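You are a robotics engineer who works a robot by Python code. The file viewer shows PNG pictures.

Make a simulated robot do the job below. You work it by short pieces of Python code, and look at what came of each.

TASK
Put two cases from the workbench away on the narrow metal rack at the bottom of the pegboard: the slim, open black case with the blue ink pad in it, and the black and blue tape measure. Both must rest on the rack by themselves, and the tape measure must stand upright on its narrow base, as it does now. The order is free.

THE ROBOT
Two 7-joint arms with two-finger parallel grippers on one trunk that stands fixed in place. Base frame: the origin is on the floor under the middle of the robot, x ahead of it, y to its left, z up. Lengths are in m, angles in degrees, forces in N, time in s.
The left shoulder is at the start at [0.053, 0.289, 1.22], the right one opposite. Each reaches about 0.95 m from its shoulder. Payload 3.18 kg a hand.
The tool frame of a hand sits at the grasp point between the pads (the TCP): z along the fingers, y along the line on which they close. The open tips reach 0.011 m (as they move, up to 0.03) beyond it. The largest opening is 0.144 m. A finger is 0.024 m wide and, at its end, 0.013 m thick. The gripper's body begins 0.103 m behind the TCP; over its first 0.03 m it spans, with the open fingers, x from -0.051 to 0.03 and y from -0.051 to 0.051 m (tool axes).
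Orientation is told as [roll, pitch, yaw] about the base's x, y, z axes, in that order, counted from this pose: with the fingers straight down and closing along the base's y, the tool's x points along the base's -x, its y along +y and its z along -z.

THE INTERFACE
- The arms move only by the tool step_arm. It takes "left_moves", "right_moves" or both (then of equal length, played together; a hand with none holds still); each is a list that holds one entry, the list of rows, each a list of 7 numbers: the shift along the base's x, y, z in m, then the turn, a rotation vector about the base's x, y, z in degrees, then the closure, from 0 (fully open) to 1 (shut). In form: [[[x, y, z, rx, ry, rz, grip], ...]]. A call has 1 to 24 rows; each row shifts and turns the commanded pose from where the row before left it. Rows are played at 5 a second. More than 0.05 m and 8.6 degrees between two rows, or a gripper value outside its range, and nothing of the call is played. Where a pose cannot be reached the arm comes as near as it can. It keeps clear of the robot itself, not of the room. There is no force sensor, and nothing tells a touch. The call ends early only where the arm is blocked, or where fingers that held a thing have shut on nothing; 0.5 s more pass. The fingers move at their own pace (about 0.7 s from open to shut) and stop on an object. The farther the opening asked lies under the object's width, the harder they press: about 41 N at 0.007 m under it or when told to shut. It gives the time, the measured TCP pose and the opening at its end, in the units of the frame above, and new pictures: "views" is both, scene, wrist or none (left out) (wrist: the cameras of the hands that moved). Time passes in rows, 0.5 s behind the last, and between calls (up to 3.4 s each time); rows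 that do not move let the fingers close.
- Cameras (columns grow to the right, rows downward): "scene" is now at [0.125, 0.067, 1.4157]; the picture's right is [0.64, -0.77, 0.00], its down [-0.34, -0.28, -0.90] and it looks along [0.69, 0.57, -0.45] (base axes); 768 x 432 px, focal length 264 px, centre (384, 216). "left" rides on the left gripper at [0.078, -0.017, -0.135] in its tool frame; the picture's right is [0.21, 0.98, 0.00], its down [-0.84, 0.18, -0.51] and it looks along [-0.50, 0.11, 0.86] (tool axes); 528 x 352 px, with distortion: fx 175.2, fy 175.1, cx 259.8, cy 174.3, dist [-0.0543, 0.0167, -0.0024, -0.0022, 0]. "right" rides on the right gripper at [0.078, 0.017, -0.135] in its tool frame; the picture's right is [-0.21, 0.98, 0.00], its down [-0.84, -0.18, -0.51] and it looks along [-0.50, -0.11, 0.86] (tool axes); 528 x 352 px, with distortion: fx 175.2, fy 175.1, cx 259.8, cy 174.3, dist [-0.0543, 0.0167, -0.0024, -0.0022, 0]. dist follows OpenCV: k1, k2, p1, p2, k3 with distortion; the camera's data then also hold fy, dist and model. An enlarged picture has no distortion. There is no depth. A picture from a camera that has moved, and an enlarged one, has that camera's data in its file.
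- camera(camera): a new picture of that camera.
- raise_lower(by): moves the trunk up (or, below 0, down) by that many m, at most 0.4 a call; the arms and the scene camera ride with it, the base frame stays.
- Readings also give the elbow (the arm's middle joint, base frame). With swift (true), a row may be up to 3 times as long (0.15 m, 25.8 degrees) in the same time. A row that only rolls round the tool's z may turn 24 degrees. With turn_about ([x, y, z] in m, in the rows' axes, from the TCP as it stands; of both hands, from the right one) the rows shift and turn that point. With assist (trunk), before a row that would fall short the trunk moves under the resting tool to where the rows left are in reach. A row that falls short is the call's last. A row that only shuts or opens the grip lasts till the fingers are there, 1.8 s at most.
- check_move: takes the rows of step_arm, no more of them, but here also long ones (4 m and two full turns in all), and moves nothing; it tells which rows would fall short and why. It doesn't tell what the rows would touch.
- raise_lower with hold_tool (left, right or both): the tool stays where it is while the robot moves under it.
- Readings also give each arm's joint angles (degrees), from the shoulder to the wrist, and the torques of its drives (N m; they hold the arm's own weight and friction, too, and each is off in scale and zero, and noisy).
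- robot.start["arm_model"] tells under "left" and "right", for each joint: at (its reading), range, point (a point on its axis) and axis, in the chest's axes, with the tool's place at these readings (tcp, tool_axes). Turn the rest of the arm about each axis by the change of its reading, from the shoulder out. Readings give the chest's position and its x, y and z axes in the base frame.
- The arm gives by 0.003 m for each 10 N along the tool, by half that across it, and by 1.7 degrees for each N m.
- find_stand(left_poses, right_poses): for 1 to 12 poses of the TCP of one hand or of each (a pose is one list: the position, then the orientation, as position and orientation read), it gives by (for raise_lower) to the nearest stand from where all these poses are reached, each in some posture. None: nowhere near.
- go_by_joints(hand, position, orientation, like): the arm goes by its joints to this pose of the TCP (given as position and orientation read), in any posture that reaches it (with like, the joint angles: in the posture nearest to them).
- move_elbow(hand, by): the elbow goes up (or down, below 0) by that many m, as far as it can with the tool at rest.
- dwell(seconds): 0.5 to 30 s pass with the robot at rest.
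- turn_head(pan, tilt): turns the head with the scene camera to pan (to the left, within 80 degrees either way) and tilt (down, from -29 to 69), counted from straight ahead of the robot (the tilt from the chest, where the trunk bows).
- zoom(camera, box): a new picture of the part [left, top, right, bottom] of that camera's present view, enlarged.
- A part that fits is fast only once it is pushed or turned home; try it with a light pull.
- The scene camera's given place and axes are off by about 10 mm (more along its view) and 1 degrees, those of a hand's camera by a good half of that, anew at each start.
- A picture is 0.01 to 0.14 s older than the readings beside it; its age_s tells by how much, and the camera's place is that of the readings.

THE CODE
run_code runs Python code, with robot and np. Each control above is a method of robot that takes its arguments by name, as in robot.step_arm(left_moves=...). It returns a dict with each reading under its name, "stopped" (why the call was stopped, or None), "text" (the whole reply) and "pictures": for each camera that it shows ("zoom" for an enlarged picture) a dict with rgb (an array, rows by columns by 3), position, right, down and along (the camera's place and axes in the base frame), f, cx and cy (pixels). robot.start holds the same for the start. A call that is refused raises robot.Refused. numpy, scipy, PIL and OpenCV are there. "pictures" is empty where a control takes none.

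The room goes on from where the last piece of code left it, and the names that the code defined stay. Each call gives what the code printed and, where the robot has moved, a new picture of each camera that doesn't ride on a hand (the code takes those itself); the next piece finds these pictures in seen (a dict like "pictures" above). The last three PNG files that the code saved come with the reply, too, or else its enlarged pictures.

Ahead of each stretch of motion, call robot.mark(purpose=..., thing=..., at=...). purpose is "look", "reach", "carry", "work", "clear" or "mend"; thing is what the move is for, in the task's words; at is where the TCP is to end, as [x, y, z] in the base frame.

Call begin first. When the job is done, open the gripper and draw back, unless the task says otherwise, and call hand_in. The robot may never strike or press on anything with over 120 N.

Request:
begin()

```text
The code runs in /workdir/runs/start0.
t: 0.0
left_position: [0.4029, 0.438, 1.3872]
left_orientation: [0.1, 0.0, 0.0]
left_finger_gap: 0.1439
left_joint angles: [-4.8, 138.2, 31.4, 83.0, -97.7, 143.4, 142.6]
left_joint torques: [9.43, 12.0, 6.59, -4.95, -0.13, 0.16, 0.1]
left_elbow: [0.1066, 0.5188, 1.4986]
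right_position: [0.4151, 0.0535, 1.3893]
right_orientation: [0.0, 0.1, 0.0]
right_finger_gap: 0.1435
right_joint angles: [139.8, -5.6, -90.2, 54.4, -104.0, 146.7, -169.8]
right_joint torques: [15.58, 8.87, 5.36, -6.99, 0.0, -0.22, -0.01]
right_elbow: [0.2859, -0.2221, 1.4912]
trunk travel left (down, up): [-0.3, 0.07]
chest position: [0.0319, 0.0006, 1.2208]
chest axes: [[0.9999, -0.0002, -0.0119], [0.0002, 1.0, 0.0], [0.0119, 0.0, 0.9999]]
head pan, tilt: [39.6, 26.5]
at 0 s; pictures: scene
```

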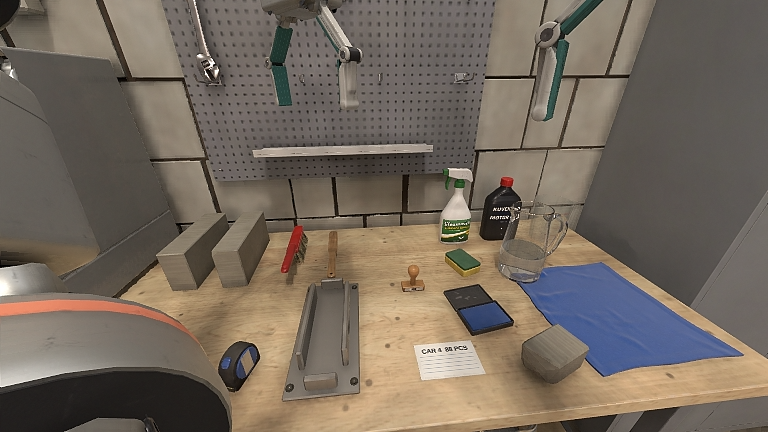

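```python
from PIL import Image
import json
print(robot.start.keys())
print(robot.start['arm_model'])
p=robot.start['pictures']['scene']
print({k:v for k,v in p.items() if k!='rgb'})
S0=p
def save(p,n,scale=1):
    im=Image.fromarray(p['rgb'])
    if scale!=1: im=im.resize((int(im.width*scale),int(im.height*scale)),Image.LANCZOS)
    im.save(n)
z1=robot.zoom(camera='scene',box=[230,110,460,200])['pictures']['zoom']
z2=robot.zoom(camera='scene',box=[420,270,540,350])['pictures']['zoom']
z3=robot.zoom(camera='scene',box=[180,325,300,405])['pictures']['zoom']
print({k:v for k,v in z1.items() if k!='rgb'},z1['rgb'].shape)
```

```text
dict_keys(['stopped', 'text', 't', 'left_position', 'left_orientation', 'left_finger_gap', 'left_joint angles', 'left_joint torques', 'left_elbow', 'right_position', 'right_orientation', 'right_finger_gap', 'right_joint angles', 'right_joint torques', 'right_elbow', 'trunk travel left (down, up)', 'chest position', 'chest axes', 'head pan, tilt', 'pictures', 'arm_model'])
{'left': {'at': [-4.79, 138.18, 31.41, 83.02, -97.67, 143.37, 142.55], 'range': [[-66.0, 170.0], [-23.0, 147.0], [-147.0, 147.0], [2.0, 144.0], [-164.0, 164.0], [-164.0, 164.0], [-172.0, 172.0]], 'point': [[0.02, 0.2156, 0.0], [0.02, 0.2886, 0.0], [0.0268, 0.3614, 0.0811], [0.0702, 0.5192, 0.2789], [0.1635, 0.5086, 0.3399], [0.3647, 0.4391, 0.4229], [0.3654, 0.439, 0.3679]], 'axis': [[0.0, -1.0, 0.0], [0.9965, 0.0, -0.0836], [-0.0623, -0.6669, -0.7426], [0.4718, 0.636, -0.6107], [-0.8806, 0.3045, -0.3632], [-0.5336, 0.6873, 0.4928], [-0.0129, 0.0008, 0.9999]], 'slides': [False, False, False, False, False, False, False], 'tcp': [0.3679, 0.4388, 0.1719], 'tool_axes': [[-0.9999, -0.001, -0.0128], [-0.001, 1.0, -0.0008], [0.0129, -0.0008, -0.9999]]}, 'right': {'at': [139.85, -5.63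, -90.16, 54.4, -103.96, 146.66, -169.83], 'range': [[-66.0, 170.0], [-23.0, 147.0], [-147.0, 147.0], [2.0, 144.0], [-164.0, 164.0], [-164.0, 164.0], [-172.0, 172.0]], 'point': [[0.02, -0.2156, 0.0], [0.02, -0.2886, 0.0], [0.0901, -0.2779, 0.0831], [0.2517, -0.2217, 0.2745], [0.3039, -0.1442, 0.3361], [0.3779, 0.0537, 0.423], [0.3786, 0.0538, 0.368]], 'axis': [[0.0, -1.0, 0.0], [0.7643, 0.0, -0.6448], [0.6417, 0.0982, 0.7606], [-0.7645, 0.0028, 0.6446], [0.3238, 0.8663, 0.3803], [-0.1467, 0.8525, -0.5017], [0.0119, 0.0003, -0.9999]], 'slides': [False, False, False, False, False, False, False], 'tcp': [0.3809, 0.0538, 0.172], 'tool_axes': [[-0.9999, 0.0003, -0.0119], [0.0003, 1.0, 0.0003], [0.0119, 0.0003, -0.9999]]}}
{'position': array([0.125 , 0.067 , 1.4157]), 'right': array([ 0.6367, -0.7711,  0.    ]), 'down': array([-0.3437, -0.2838, -0.8952]), 'along': array([ 0.6903,  0.57  , -0.4457]), 'f': 264.0, 'cx': 384.0, 'cy': 216.0, 'age_s': 0.076}
{'position': array([0.125 , 0.067 , 1.4157]), 'right': array([ 0.6367, -0.7711,  0.    ]), 'down': array([-0.3437, -0.2838, -0.8952]), 'along': array([ 0.6903,  0.57  , -0.4457]), 'f': 881.5, 'cx': 514.2, 'cy': 419.7, 'age_s': 0.076} (432, 768, 3)
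at 0 s; pictures: 002_zoom.png, 003_zoom.png, 004_zoom.png
```

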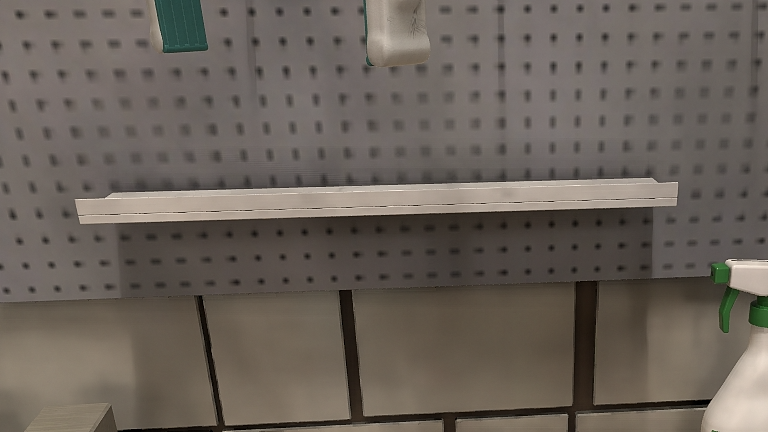

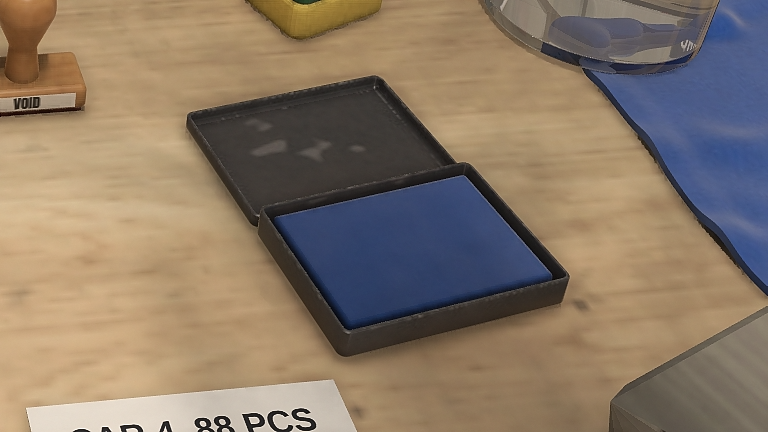

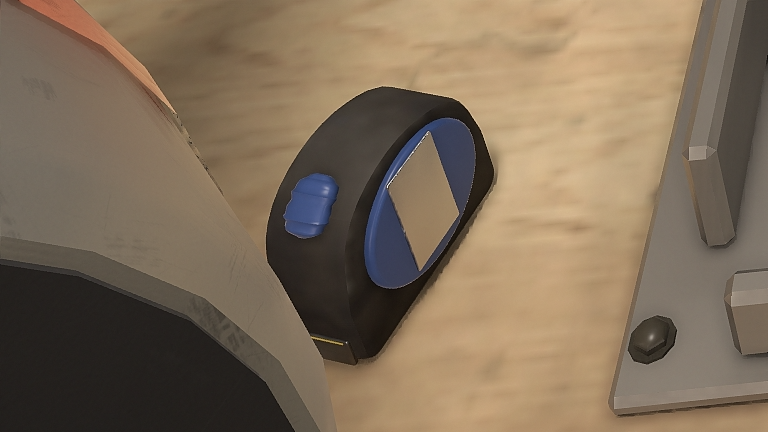

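```python
L0=robot.camera(camera='left')['pictures']['left']
R0=robot.camera(camera='right')['pictures']['right']
for p in (L0,R0): print({k:v for k,v in p.items() if k!='rgb'})
save(L0,'L0.png',2);save(R0,'R0.png',2);save(S0,'S0.png',2)
```

```text
{'position': array([0.3229, 0.4204, 1.5233]), 'right': array([-0.2102,  0.9777, -0.0016]), 'down': array([0.8418, 0.1817, 0.5082]), 'along': array([ 0.4972,  0.1055, -0.8612]), 'f': 175.2, 'cx': 259.8, 'cy': 174.3, 'fy': 175.1, 'dist': array([-0.0543,  0.0167, -0.0024, -0.0022,  0.    ]), 'model': 'radial', 'age_s': 0.065}
{'position': array([0.3381, 0.0708, 1.525 ]), 'right': array([0.2094, 0.9778, 0.0011]), 'down': array([ 0.8421, -0.181 ,  0.508 ]), 'along': array([ 0.4969, -0.1054, -0.8614]), 'f': 175.2, 'cx': 259.8, 'cy': 174.3, 'fy': 175.1, 'dist': array([-0.0543,  0.0167, -0.0024, -0.0022,  0.    ]), 'model': 'radial', 'age_s': 0.103}
at 0 s; pictures: L0.png, R0.png, S0.png
```

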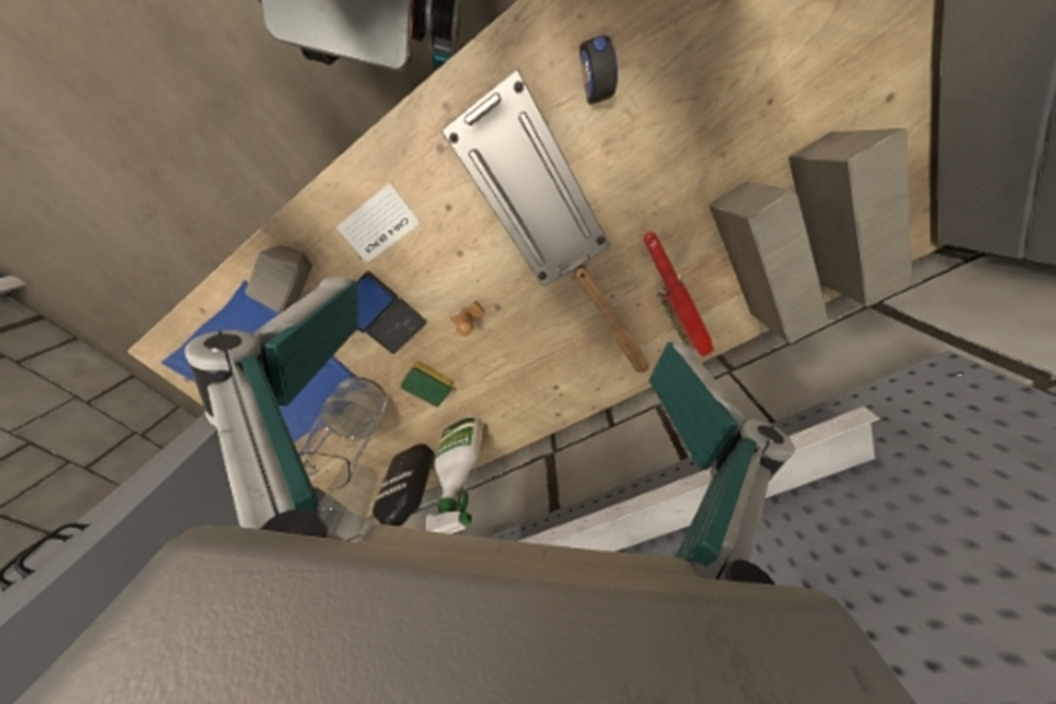

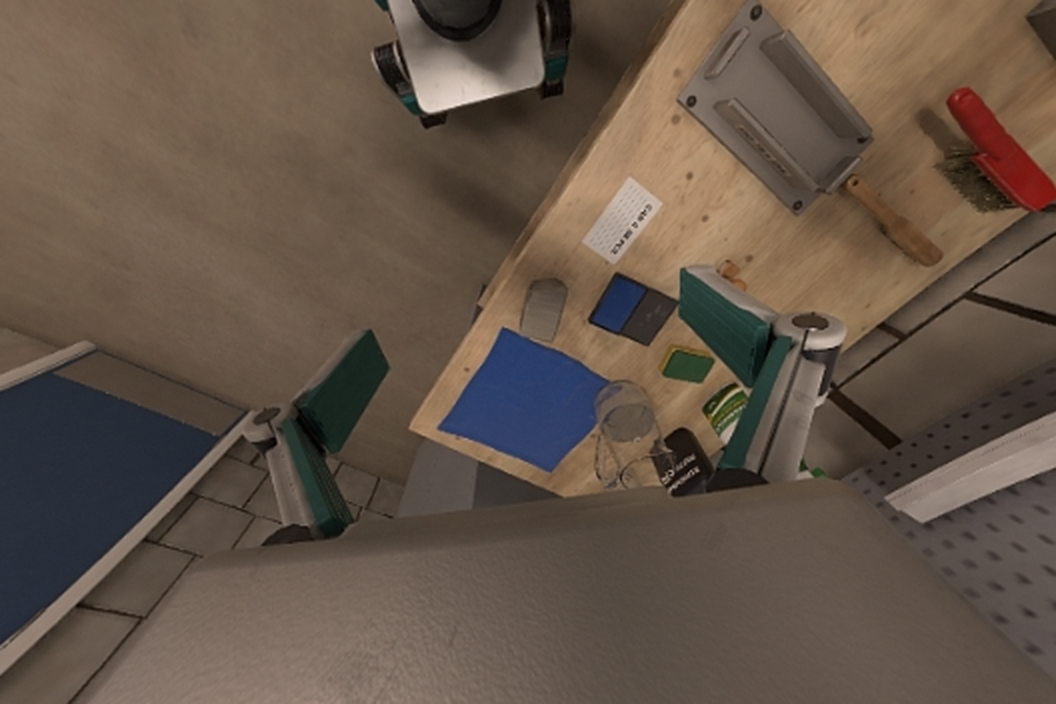

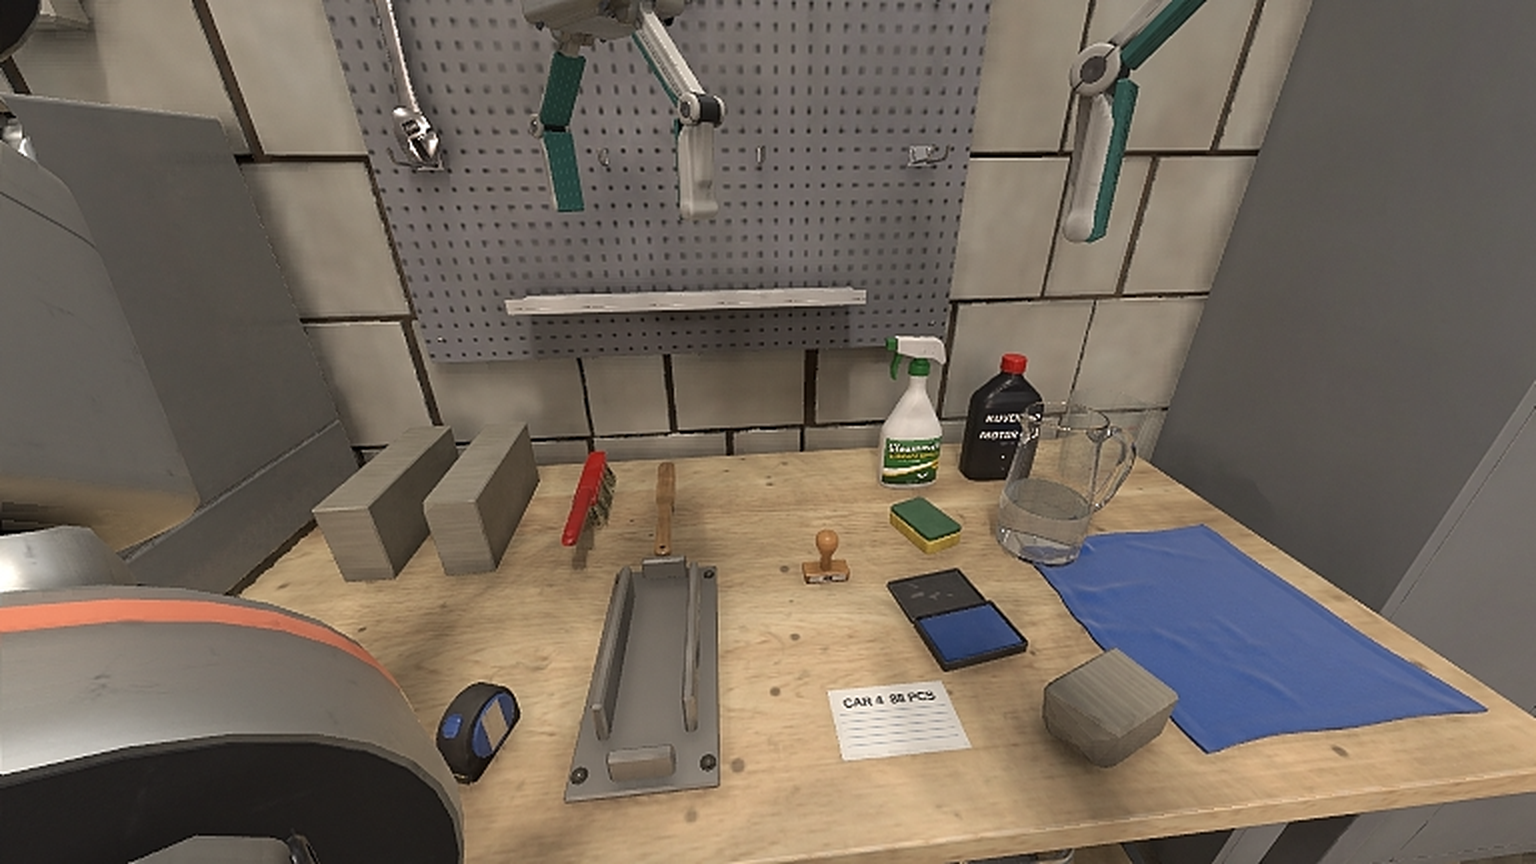

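```python
import cv2
def ray(p,u,v):
    if 'dist' in p and p['dist'] is not None:
        K=np.array([[p['f'],0,p['cx']],[0,p.get('fy',p['f']),p['cy']],[0,0,1]])
        x,y=cv2.undistortPointsIter(np.array([[[u,v]]],float),K,np.array(p['dist']),None,None,(3,100,1e-9))[0,0]
    else:
        x=(u-p['cx'])/p['f'];y=(v-p['cy'])/p.get('fy',p['f'])
    d=x*np.array(p['right'])+y*np.array(p['down'])+np.array(p['along'])
    return np.array(p['position']),d/np.linalg.norm(d)
def tri(obs):
    A=np.zeros((3,3));b=np.zeros(3);rs=[]
    for p,u,v in obs:
        o,d=ray(p,u,v);M=np.eye(3)-np.outer(d,d);A+=M;b+=M@o;rs.append((o,M))
    X=np.linalg.solve(A,b)
    return X,[round(float(np.linalg.norm(M@(X-o))),4) for o,M in rs]
def onz(p,u,v,z):
    o,d=ray(p,u,v);return o+d*(z-o[2])/d[2]
def proj(p,X):
    X=np.atleast_2d(X)-np.array(p['position'])
    c=np.stack([X@p['right'],X@p['down'],X@p['along']],1)
    K=np.array([[p['f'],0,p['cx']],[0,p.get('fy',p['f']),p['cy']],[0,0,1]])
    d=np.array(p['dist']) if p.get('dist') is not None else np.zeros(5)
    return cv2.projectPoints(c.reshape(-1,1,3).astype(float),np.zeros(3),np.zeros(3),K,d)[0][:,0]
def zoom(c,box): return robot.zoom(camera=c,box=box)['pictures']['zoom']
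np.set_printoptions(precision=4,suppress=True)
Lz1=zoom('left',[255,5,345,65])
Lz2=zoom('left',[350,180,470,260])
Rz1=zoom('right',[275,125,365,185])
for p in (Lz1,Lz2,Rz1): print({k:v for k,v in p.items() if k!='rgb'},p['rgb'].shape)
```

```text
{'position': array([0.3229, 0.4204, 1.5233]), 'right': array([-0.2102,  0.9777, -0.0016]), 'down': array([0.8418, 0.1817, 0.5082]), 'along': array([ 0.4972,  0.1055, -0.8612]), 'f': 957.0, 'cx': 33.2, 'cy': 960.4, 'age_s': 0.065} (354, 528, 3)
{'position': array([0.3229, 0.4204, 1.5233]), 'right': array([-0.2102,  0.9777, -0.0016]), 'down': array([0.8418, 0.1817, 0.5082]), 'along': array([ 0.4972,  0.1055, -0.8612]), 'f': 708.7, 'cx': -371.5, 'cy': -19.3, 'age_s': 0.065} (354, 528, 3)
{'position': array([0.3381, 0.0708, 1.525 ]), 'right': array([0.2094, 0.9778, 0.0011]), 'down': array([ 0.8421, -0.181 ,  0.508 ]), 'along': array([ 0.4969, -0.1054, -0.8614]), 'f': 998.2, 'cx': -86.8, 'cy': 288.8, 'age_s': 0.103} (354, 528, 3)
at 0 s; pictures: 007_zoom.png, 008_zoom.png, 009_zoom.png
```

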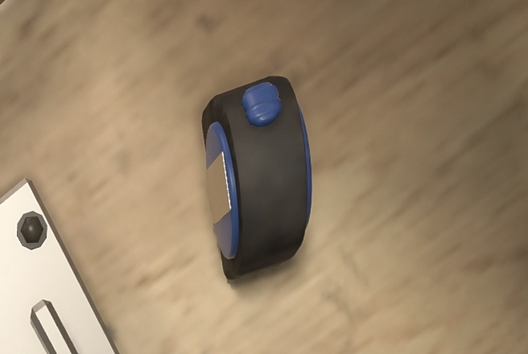

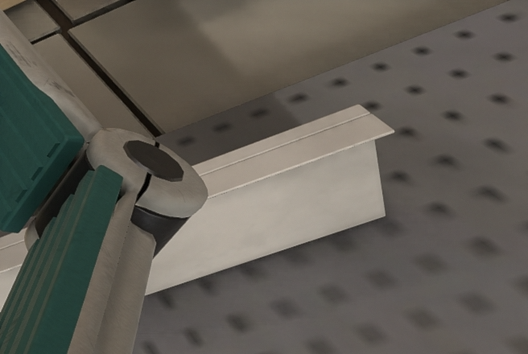

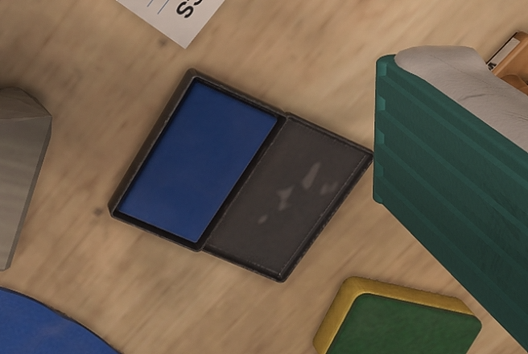

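```python
Rz2=zoom('right',[408,190,528,270])
Lz3=zoom('left',[150,25,330,145])
Rz3=zoom('right',[270,0,480,140])
```

```text
at 0 s; pictures: 010_zoom.png, 011_zoom.png, 012_zoom.png
```

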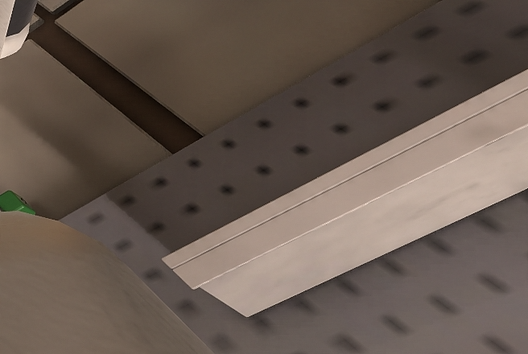

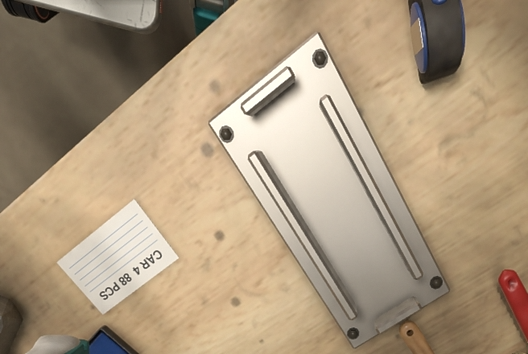

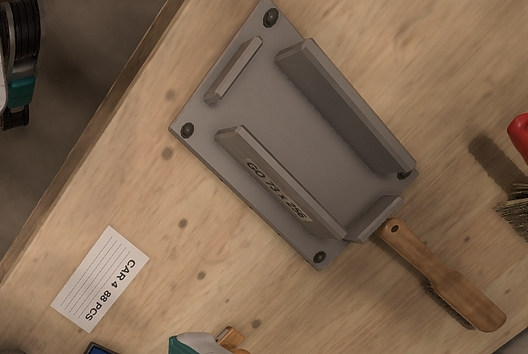

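```python
Sz4=zoom('scene',[270,265,510,400])
Sz5=zoom('scene',[235,128,315,173])
Sz6=zoom('scene',[375,128,455,173])
```

```text
at 0 s; pictures: 013_zoom.png, 014_zoom.png, 015_zoom.png
```

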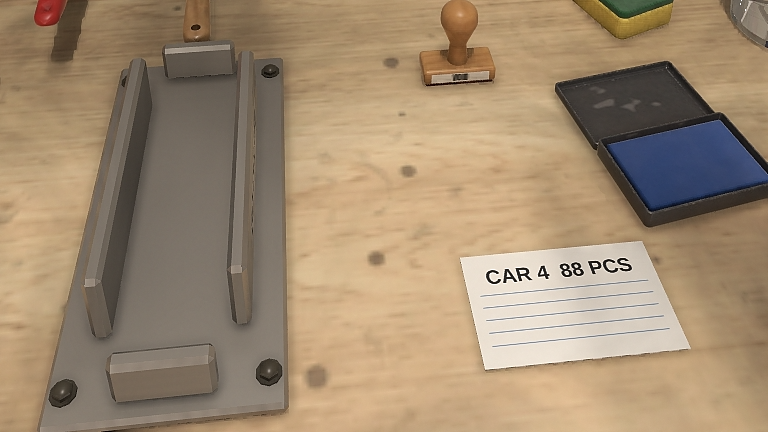

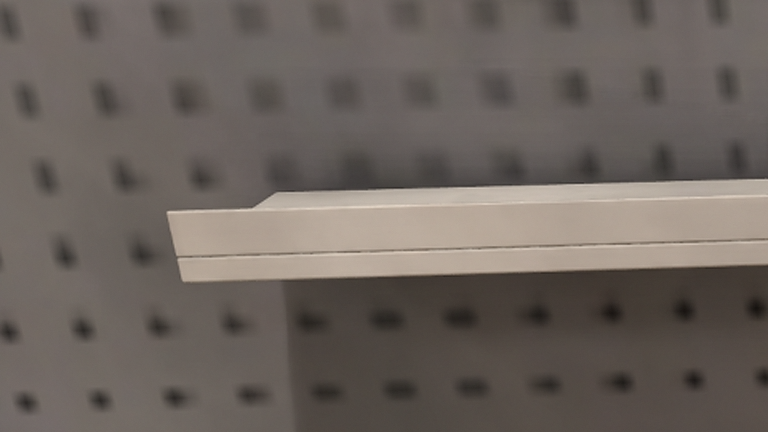

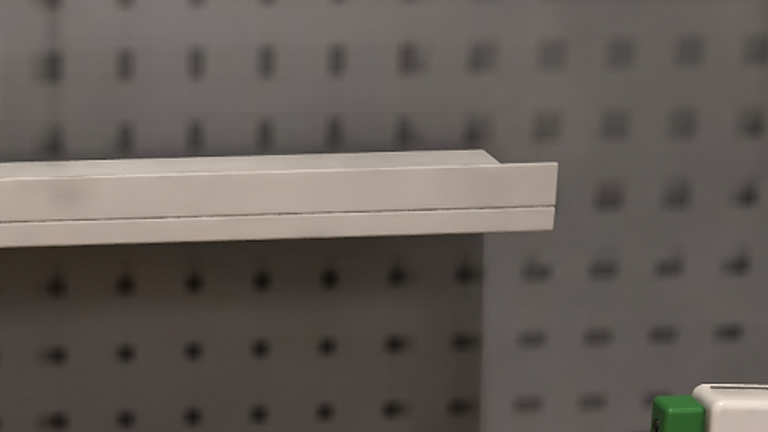

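```python
Sz1,Sz2,Sz3=z1,z2,z3
pts={
'card_TL':[(Sz4,460.5,257),(Lz3,178.5,260),(Rz3,149,258.5)],
'card_TR':[(Sz4,642,241),(Lz3,104,313.5),(Rz3,88,333.5)],
'card_BR':[(Sz4,690,349),(Lz3,57,262),(Rz3,51.5,305.5)],
'card_BL':[(Sz4,485,369),(Lz3,134.5,199),(Rz3,109,225)],
'knot1':[(Sz4,316.5,377),(Lz3,207.5,149.5),(Rz3,167.5,154)],
'knot2':[(Sz4,376,258.5),(Lz3,219,236),(Rz3,183.5,223)],
'knot3':[(Sz4,408,171),(Lz3,235.5,302),(Rz3,201.5,275)],
'screwFR':[(Sz4,269,370),(Lz3,226,134),(Rz3,187.5,130.5)],
'screwFL':[(Sz4,62.5,391),(Lz3,320,58),(Rz3,271,17)],
'screwBR':[(Sz4,270.5,70),(Lz3,353,333),(Rz3,320.5,258)],
'rackL_top':[(Sz5,167,211),(Lz2,394.5,131)],
'rackL_bot':[(Sz5,183,281.5),(Lz2,359,104.5)],
'rackL_seam':[(Sz5,177.5,257.5),(Lz2,370,113)],
'rackL_back':[(Sz5,277,192),(Lz2,385.5,215.5)],
'rackR_top':[(Sz6,558,162.5),(Rz2,194,289)],
'rackR_bot':[(Sz6,553,229),(Rz2,162,259.5)],
'rackR_seam':[(Sz6,555,206),(Rz2,172,269)],
'rackR_back':[(Sz6,483,150),(Rz2,247,317.5)],
'pad_FL':[(Sz2,347,329),(Rz1,195,81)],
'pad_FR':[(Sz2,552,277),(Rz1,119,210)],
'pad_BR':[(Sz2,464,176),(Rz1,198,243)],
'pad_BL':[(Sz2,274,217),(Rz1,278,119)],
'lid_BR':[(Sz2,378,76),(Rz1,283,282)],
}
for k,o in pts.items():
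    print(k,*tri(o))
```

```text
card_TL [0.4735 0.2783 0.9012] [0.0106, 0.0029, 0.0112]
card_TR [0.5621 0.1879 0.9009] [0.012, 0.0013, 0.0108]
card_BR [0.5075 0.1351 0.9032] [0.0142, 0.0014, 0.0139]
card_BL [0.4184 0.2248 0.9011] [0.0118, 0.0017, 0.0123]
knot1 [0.3526 0.3015 0.8971] [0.0107, 0.0023, 0.012]
knot2 [0.4371 0.3233 0.9   ] [0.0105, 0.0025, 0.0115]
knot3 [0.5106 0.3514 0.9009] [0.0101, 0.0018, 0.0106]
screwFR [0.3334 0.3214 0.9068] [0.0099, 0.0026, 0.0114]
screwFL [0.2487 0.4062 0.9052] [0.009, 0.0037, 0.0111]
screwBR [0.5168 0.5046 0.9111] [0.0085, 0.0013, 0.0096]
rackL_top [0.4883 0.8715 1.2409] [0.003, 0.003]
rackL_bot [0.4889 0.873  1.2186] [0.0029, 0.0029]
rackL_seam [0.4884 0.8717 1.2264] [0.003, 0.003]
rackL_back [0.5566 0.9388 1.2266] [0.0024, 0.0024]
rackR_top [0.8432 0.4717 1.2549] [0.0043, 0.0043]
rackR_bot [0.8461 0.4733 1.2334] [0.0045, 0.0045]
rackR_seam [0.8443 0.4721 1.241 ] [0.0043, 0.0043]
rackR_back [0.9142 0.5411 1.2392] [0.004, 0.004]
pad_FL [0.5757 0.1894 0.9197] [0.0116, 0.0116]
pad_FR [0.6515 0.1317 0.9261] [0.0125, 0.0125]
pad_BR [0.6877 0.1813 0.9258] [0.0125, 0.0125]
pad_BL [0.6107 0.2386 0.9228] [0.0114, 0.0114]
lid_BR [0.7325 0.2387 0.9233] [0.0113, 0.0113]
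at 0 s; pictures: none, as the robot has not moved
```

```python
from scipy.spatial.transform import Rotation as Rot
R0t=np.diag([-1.,1,-1])
def toolR(o): return Rot.from_euler('xyz',o,degrees=True).as_matrix()@R0t
st=robot.start
def tips(pos,ori,gap,z=0.011):
    R=toolR(ori)
    return np.array([np.array(pos)+R@np.array([sx*0.012,sy*gap/2,z]) for sy in(-1,1) for sx in(-1,1)])
TL=tips(st['left_position'],st['left_orientation'],st['left_finger_gap'])
TR=tips(st['right_position'],st['right_orientation'],st['right_finger_gap'])
def draw(p,X,name,scale=1,lines=None):
    im=cv2.resize(np.ascontiguousarray(p['rgb']),None,fx=scale,fy=scale,interpolation=cv2.INTER_CUBIC)
    if X is not None:
        uv=(proj(p,X)+0.5)*scale-0.5
        for i,(u,v) in enumerate(uv):
            if abs(u)<1e4 and abs(v)<1e4:
                cv2.circle(im,(int(round(u)),int(round(v))),2,(255,0,0),-1);cv2.putText(im,str(i),(int(u)+4,int(v)-4),0,0.4,(255,255,0),1)
        for a,b in (lines or []):
            cv2.line(im,tuple(np.round(uv[a]).astype(int).tolist()),tuple(np.round(uv[b]).astype(int).tolist()),(0,255,0),1)
    if name: Image.fromarray(im).save(name)
    return im
La=zoom('left',[140,125,215,175]);Lb=zoom('left',[305,160,380,210])
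Ra=zoom('right',[145,155,220,205]);Rb=zoom('right',[320,120,395,170])
Sa=zoom('scene',[255,55,383,127]);Sb=zoom('scene',[480,65,608,137])
Image.fromarray(np.vstack([np.hstack([draw(La,TL,None),draw(Lb,TL,None)]),np.hstack([draw(Ra,TR,None),draw(Rb,TR,None)])])).save('f1.png')
Image.fromarray(np.vstack([draw(Sa,TL,None),draw(Sb,TR,None)])).save('f2.png')
print(La['rgb'].shape,Lb['rgb'].shape)
```

```text
(354, 528, 3) (354, 528, 3)
at 0 s; pictures: f1.png, f2.png
```

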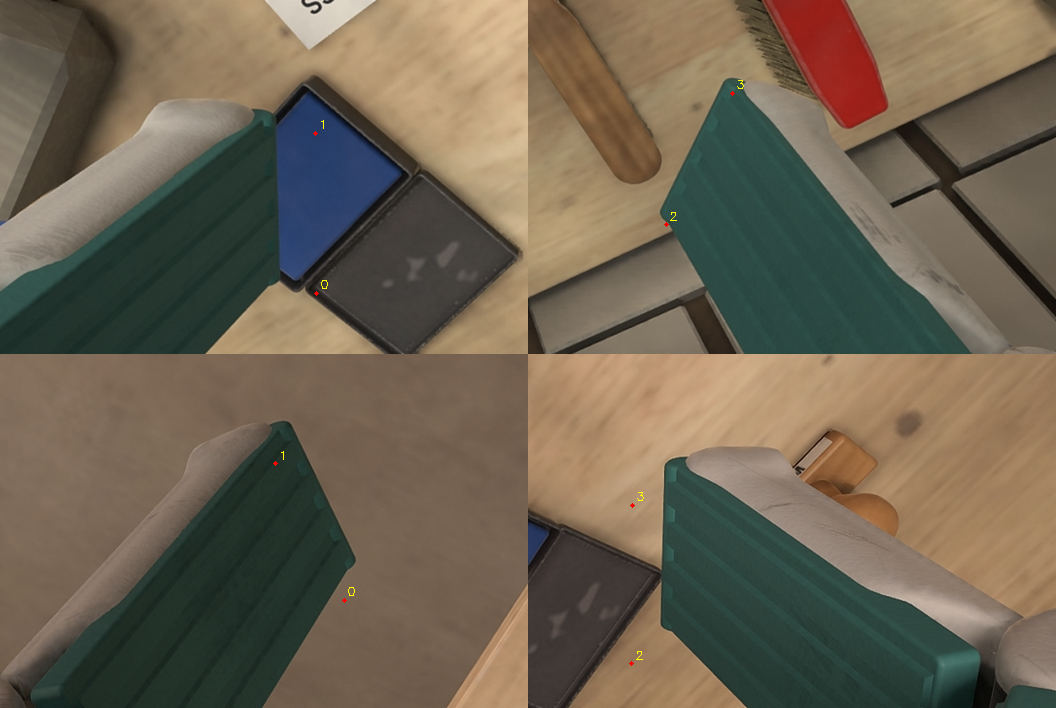

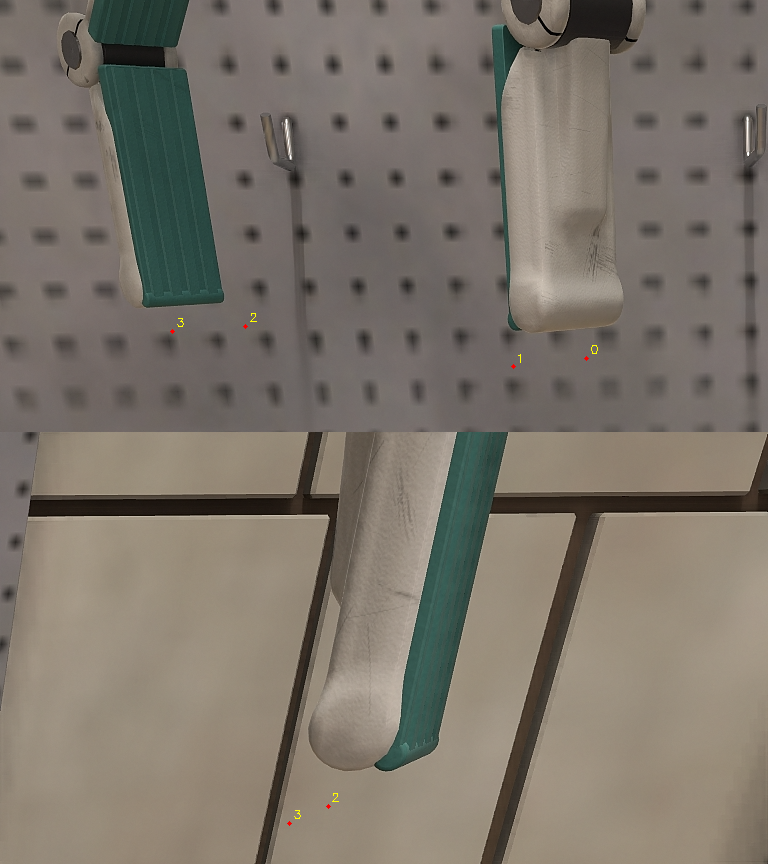

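```python
from scipy.optimize import least_squares
for n,ps in (('S',[S0,Sz1,Sz2,Sz3,Sz4,Sz5,Sz6,Sa,Sb]),('L',[L0,Lz1,Lz2,Lz3,La,Lb]),('R',[R0,Rz1,Rz2,Rz3,Ra,Rb])):
    for p in ps: p['cam']=n
pts['pad_FL'].append((La,309,93));pts['pad_BL'].append((La,403,175));pts['pad_BR'].append((La,296,280))
CAL={n:np.zeros(6) for n in 'SLR'}
def cor(p,cal=None):
    c=(cal or CAL)[p['cam']]
    M=np.stack([p['right'],p['down'],p['along']],1)
    M2=M@Rot.from_rotvec(c[3:]).as_matrix()
    q=dict(p);q['position']=np.array(p['position'])+M@c[:3];q['right'],q['down'],q['along']=M2.T
    return q
lp=(st['left_position'],st['left_orientation'],st['left_finger_gap']);rp=(st['right_position'],st['right_orientation'],st['right_finger_gap'])
fobs=[(La,lp,1,274,111),(La,lp,0,279,283),(Lb,lp,3,201,76),(Lb,lp,2,131,214),(Ra,rp,1,288,66),(Ra,rp,0,357,209),(Rb,rp,3,137,104),(Rb,rp,2,133,275),(Sa,lp,3,144,307),(Sa,lp,2,224,302),(Sa,lp,1,510,331),(Sb,rp,2,437,320)]
table=['card_TL','card_TR','card_BR','card_BL','knot1','knot2','knot3']
def bundle(pts,fobs,verbose=True):
    names=list(pts)
    X0=np.array([tri([(cor(p),u,v) for p,u,v in pts[k]])[0] for k in names])
    def res(x):
        cal={n:x[6*i:6*i+6] for i,n in enumerate('SLR')}
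        w,dg,zt,tz=x[18:22];X=dict(zip(names,x[22:].reshape(-1,3)))
        r=[]
        for n in 'SLR':
            s=1 if n=='S' else .6
            r+=list(cal[n][:3]/(np.array([.006,.006,.01])*s))+list(cal[n][3:]/(np.radians(.6)*s))
        r+=[(w-.012)/.0015,dg/.002,(zt-.011)/.002]
        for k in names:
            for p,u,v in pts[k]:
                r+=list((proj(cor(p,cal),X[k])[0]-[u,v])/(p['f']*(0.002 if 'pad' in k or 'lid' in k or 'screw' in k else 0.0012)))
        for p,(pos,ori,gap),i,u,v in fobs:
            P=np.array(pos)+toolR(ori)@np.array([(-1,1)[i%2]*w,(-1,1)[i//2]*(gap/2+dg),zt])
            r+=list((proj(cor(p,cal),P)[0]-[u,v])/(p['f']*0.005))
        for k in table: r.append((X[k][2]-tz)/.0005)
        for s in('top','bot','seam','back'): r.append((X['rackL_'+s][2]-X['rackR_'+s][2])/.0005)
        for s in 'LR':
            r+=list((X[f'rack{s}_top'][:2]-X[f'rack{s}_bot'][:2])/.001)
            r.append((X[f'rack{s}_seam'][2]-X[f'rack{s}_back'][2])/.001)
        return np.array(r)
    x0=np.r_[np.concatenate([CAL[n] for n in 'SLR']),.012,0,.011,.9,X0.ravel()]
    s=least_squares(res,x0,x_scale=0.01,loss='soft_l1',f_scale=2)
    x=s.x
    C=np.sqrt(np.diag(np.linalg.inv(s.jac.T@s.jac)))
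    for i,n in enumerate('SLR'):
        CAL[n]=x[6*i:6*i+6];print(n,CAL[n][:3],np.degrees(CAL[n][3:]))
    print(x[18:22],C[18:22],'cost',s.cost,len(s.fun),np.abs(s.fun).max())
    X=dict(zip(names,x[22:].reshape(-1,3)))
    if verbose:
        for k,c in zip(names,C[22:].reshape(-1,3)): print(k,X[k],c,tri([(cor(p),u,v) for p,u,v in pts[k]])[1])
    return X,x[21]
X,TZ=bundle(pts,fobs)
```

```text
S [-0.0044  0.0008  0.0241] [0.321  0.0268 0.4407]
L [0.0029 0.0014 0.0032] [-0.1723 -0.037   0.1114]
R [-0.0017  0.0049  0.0011] [-0.1814 -0.3737 -0.214 ]
[0.0124 0.0008 0.0111 0.9023] [0.0003 0.0006 0.0017 0.0039] cost 23.057411276876717 180 2.4113017704337993
card_TL [0.4779 0.2823 0.9023] [0.0021 0.0013 0.0039] [0.0005, 0.0014, 0.0012]
card_TR [0.5659 0.1927 0.9022] [0.0024 0.0013 0.0039] [0.0013, 0.0015, 0.0013]
card_BR [0.5121 0.14   0.9024] [0.0022 0.0012 0.0039] [0.0009, 0.0003, 0.0012]
card_BL [0.4231 0.2294 0.9025] [0.0019 0.0012 0.0039] [0.0002, 0.0001, 0.0001]
knot1 [0.3575 0.3046 0.902 ] [0.0018 0.0014 0.0039] [0.0002, 0.0003, 0.0004]
knot2 [0.4415 0.3267 0.9022] [0.0019 0.0014 0.0039] [0.0004, 0.0007, 0.0005]
knot3 [0.5148 0.3545 0.9022] [0.0022 0.0016 0.0039] [0.0001, 0.0004, 0.0004]
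screwFR [0.3388 0.3243 0.9109] [0.0018 0.0015 0.004 ] [0.0002, 0.0, 0.0002]
screwFL [0.2556 0.4076 0.911 ] [0.0018 0.0019 0.0041] [0.0002, 0.0002, 0.0003]
screwBR [0.5219 0.5069 0.9113] [0.0025 0.0026 0.0048] [0.0002, 0.0011, 0.0012]
rackL_top [0.494  0.8716 1.2406] [0.0028 0.0072 0.0035] [0.0, 0.0]
rackL_bot [0.4941 0.8717 1.2194] [0.0028 0.0071 0.0037] [0.0001, 0.0001]
rackL_seam [0.494  0.8712 1.2266] [0.0029 0.0074 0.0038] [0.0001, 0.0001]
rackL_back [0.5621 0.9393 1.2265] [0.0041 0.009  0.0039] [0.0003, 0.0003]
rackR_top [0.8769 0.4939 1.2406] [0.0058 0.0043 0.0035] [0.0002, 0.0002]
rackR_bot [0.8771 0.4937 1.2194] [0.0058 0.0043 0.0037] [0.0, 0.0]
rackR_seam [0.8768 0.4934 1.2266] [0.0062 0.0045 0.0038] [0.0001, 0.0001]
rackR_back [0.9456 0.562  1.2265] [0.0072 0.0055 0.0039] [0.0001, 0.0001]
pad_FL [0.5856 0.196  0.9118] [0.0027 0.0014 0.0044] [0.0005, 0.0006, 0.0006]
pad_FR [0.666  0.1385 0.9125] [0.0044 0.0016 0.0058] [0.0001, 0.0001]
pad_BR [0.7008 0.1882 0.914 ] [0.0034 0.0015 0.0047] [0.0006, 0.0011, 0.0006]
pad_BL [0.6218 0.2459 0.9133] [0.0028 0.0015 0.0045] [0.0001, 0.0004, 0.0004]
lid_BR [0.7494 0.2473 0.9087] [0.0058 0.0024 0.0067] [0.0001, 0.0001]
at 0 s; pictures: none, as the robot has not moved
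```

```python
def zoom(c,box):
    p=robot.zoom(camera=c,box=[int(b) for b in box])['pictures']['zoom'];p['cam']={'scene':'S','left':'L','right':'R'}[c];return p
Sp=zoom('scene',[432,280,528,338]);Rp=zoom('right',[288,132,348,176]);
print(Sp['rgb'].shape,Rp['rgb'].shape)
def big(p,name,s=2,g=1.0,crop=None):
    im=(255*(p['rgb']/255.)**g).astype(np.uint8)
    if crop: im=im[crop[1]:crop[3],crop[0]:crop[2]]
    Image.fromarray(cv2.resize(np.ascontiguousarray(im),None,fx=s,fy=s,interpolation=cv2.INTER_CUBIC)).save(name)
big(Sp,'a.png',2,.6);big(Rp,'b.png',2,.6);big(La,'c.png',2,.6)
```

```text
(432, 768, 3) (354, 528, 3)
at 0 s; pictures: a.png, b.png, c.png
```

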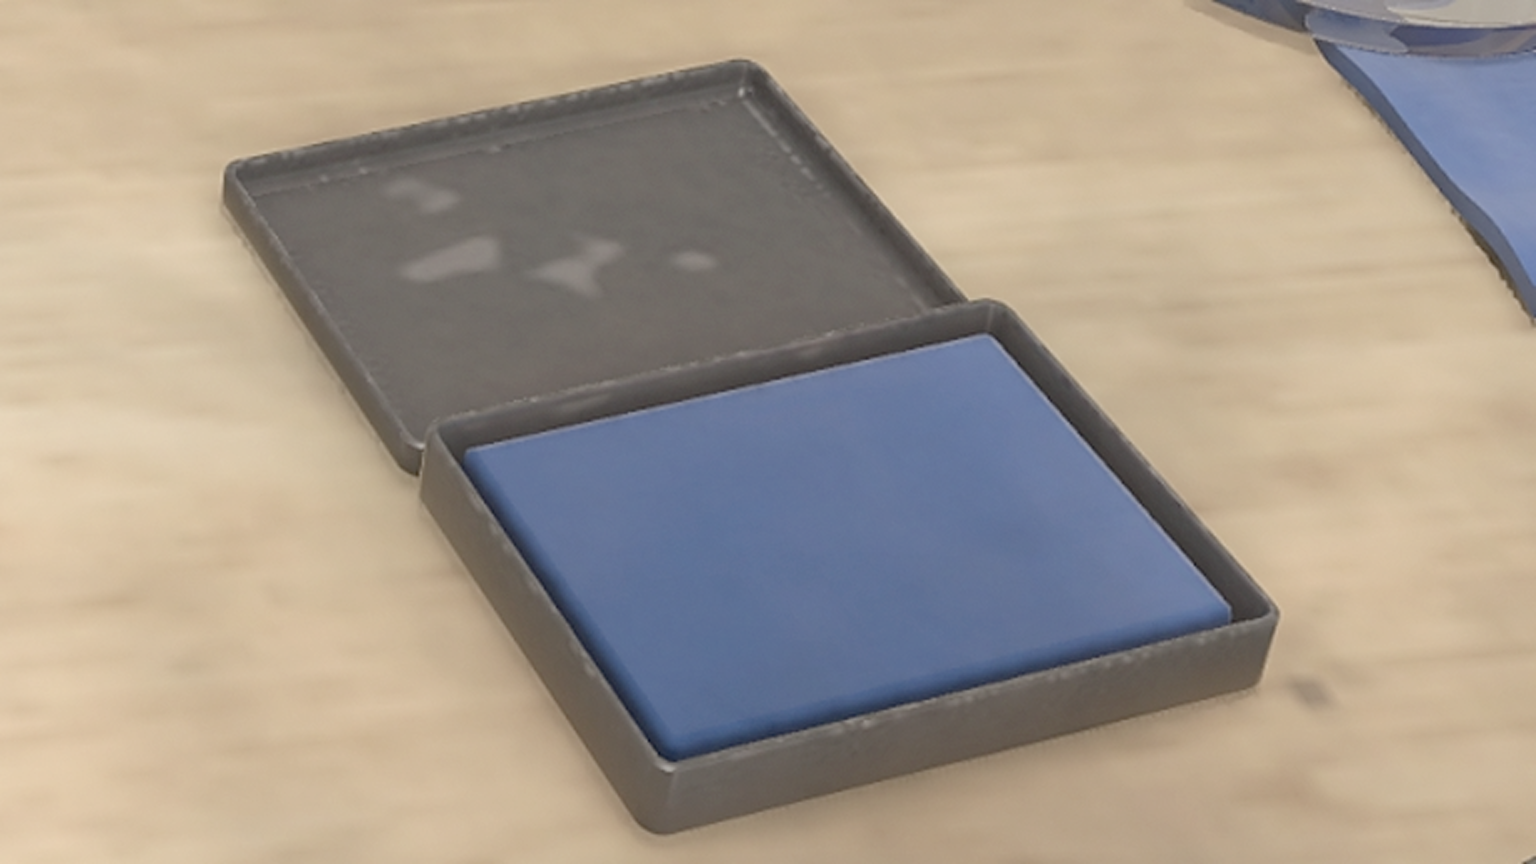

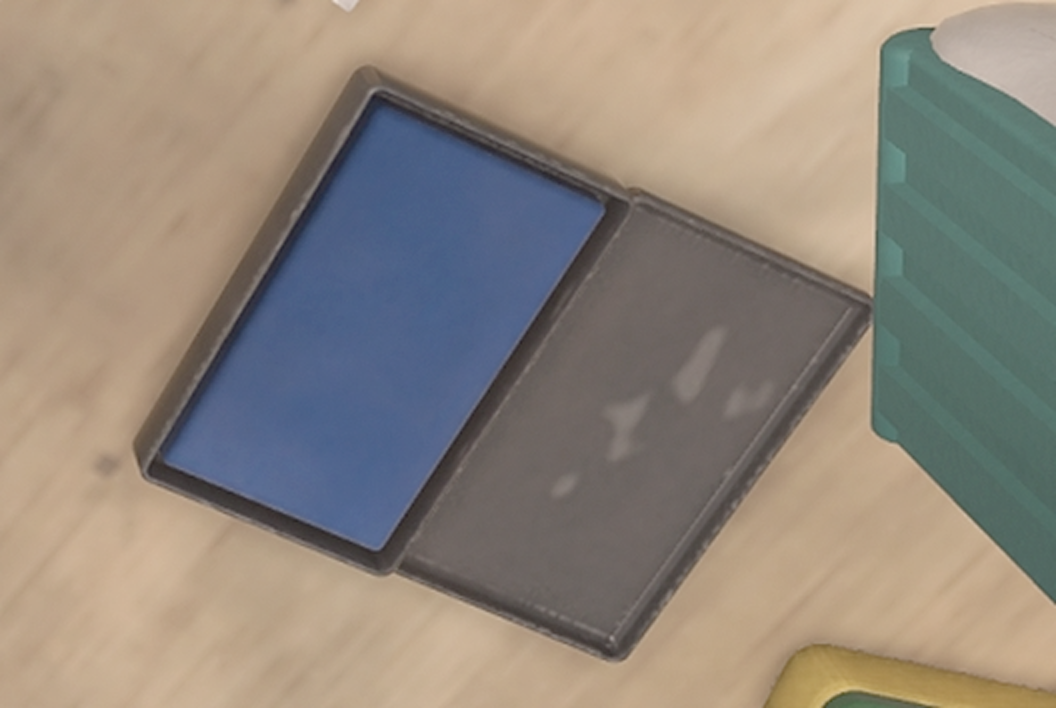

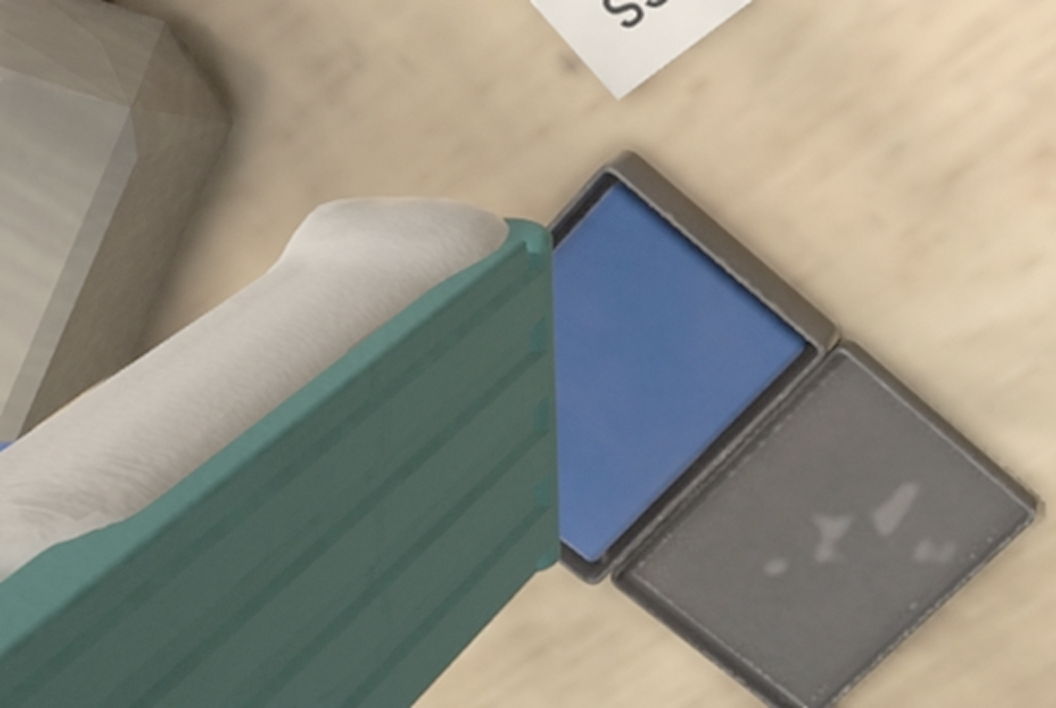

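```python
# model: origin = base centre, a = long axis (to lid), b = right
def casepts(q):
    cx,cy,yaw,W,D,H,h,Lend=q
    a=np.array([np.cos(yaw),np.sin(yaw),0]);b=np.array([np.sin(yaw),-np.cos(yaw),0]);c=np.array([cx,cy,TZ]);e=np.array([0,0,1.])
    P={}
    for n,s in(('L',-1),('R',1)):
        P['F'+n+'t']=c-a*D/2+s*b*W/2+e*H;P['F'+n+'b']=c-a*D/2+s*b*W/2
        P['B'+n+'t']=c+a*D/2+s*b*W/2+e*H;P['B'+n+'b']=c+a*D/2+s*b*W/2
        P['E'+n+'t']=c+a*Lend+s*b*W/2+e*h;P['E'+n+'b']=c+a*Lend+s*b*W/2
    return P
co=[(Sp,'FLt',664,772),(Sp,'FLb',655,840),(Sp,'FRt',1286,615),(Sp,'FRb',1264,684),(Sp,'BLt',422,421),(Sp,'BRt',995,294),(Sp,'ELt',219,165),(Sp,'ERt',751,55),(Sp,'ELb',217,202),
(Rp,'FLt',373,85),(Rp,'FLb',364,62),(Rp,'FRt',140,477),(Rp,'FRb',131,448),(Rp,'BRt',387,580),(Rp,'BLt',636,201),(Rp,'ERt',623,664),
(La,'FLt',609,165),(La,'FLb',629,147),(La,'BLb',843,336),(La,'BLt',827,346),(La,'ELt',1040,513),(La,'ELb',1048,507),(La,'BRt',593,588)]
def r(q):
    P=casepts(q)
    return np.concatenate([(proj(cor(p),P[k])[0]-[(u-.5)/2,(v-.5)/2])/p['f']*700 for p,k,u,v in co])
s=least_squares(r,[.645,.192,.95,.11,.07,.015,.007,.107],x_scale=.01);cq=s.x;print(cq,np.degrees(cq[2]),np.abs(s.fun).max())
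St=zoom('scene',[190,336,290,396]);Lt=zoom('left',[270,14,330,56])
big(St,'a.png',2,.6);big(Lt,'b.png',2,.6)
```

```text
[0.6434 0.192  0.951  0.1085 0.0707 0.0141 0.0067 0.1075] 54.490718575806724 1.6000995495983525
at 0 s; pictures: a.png, b.png
```

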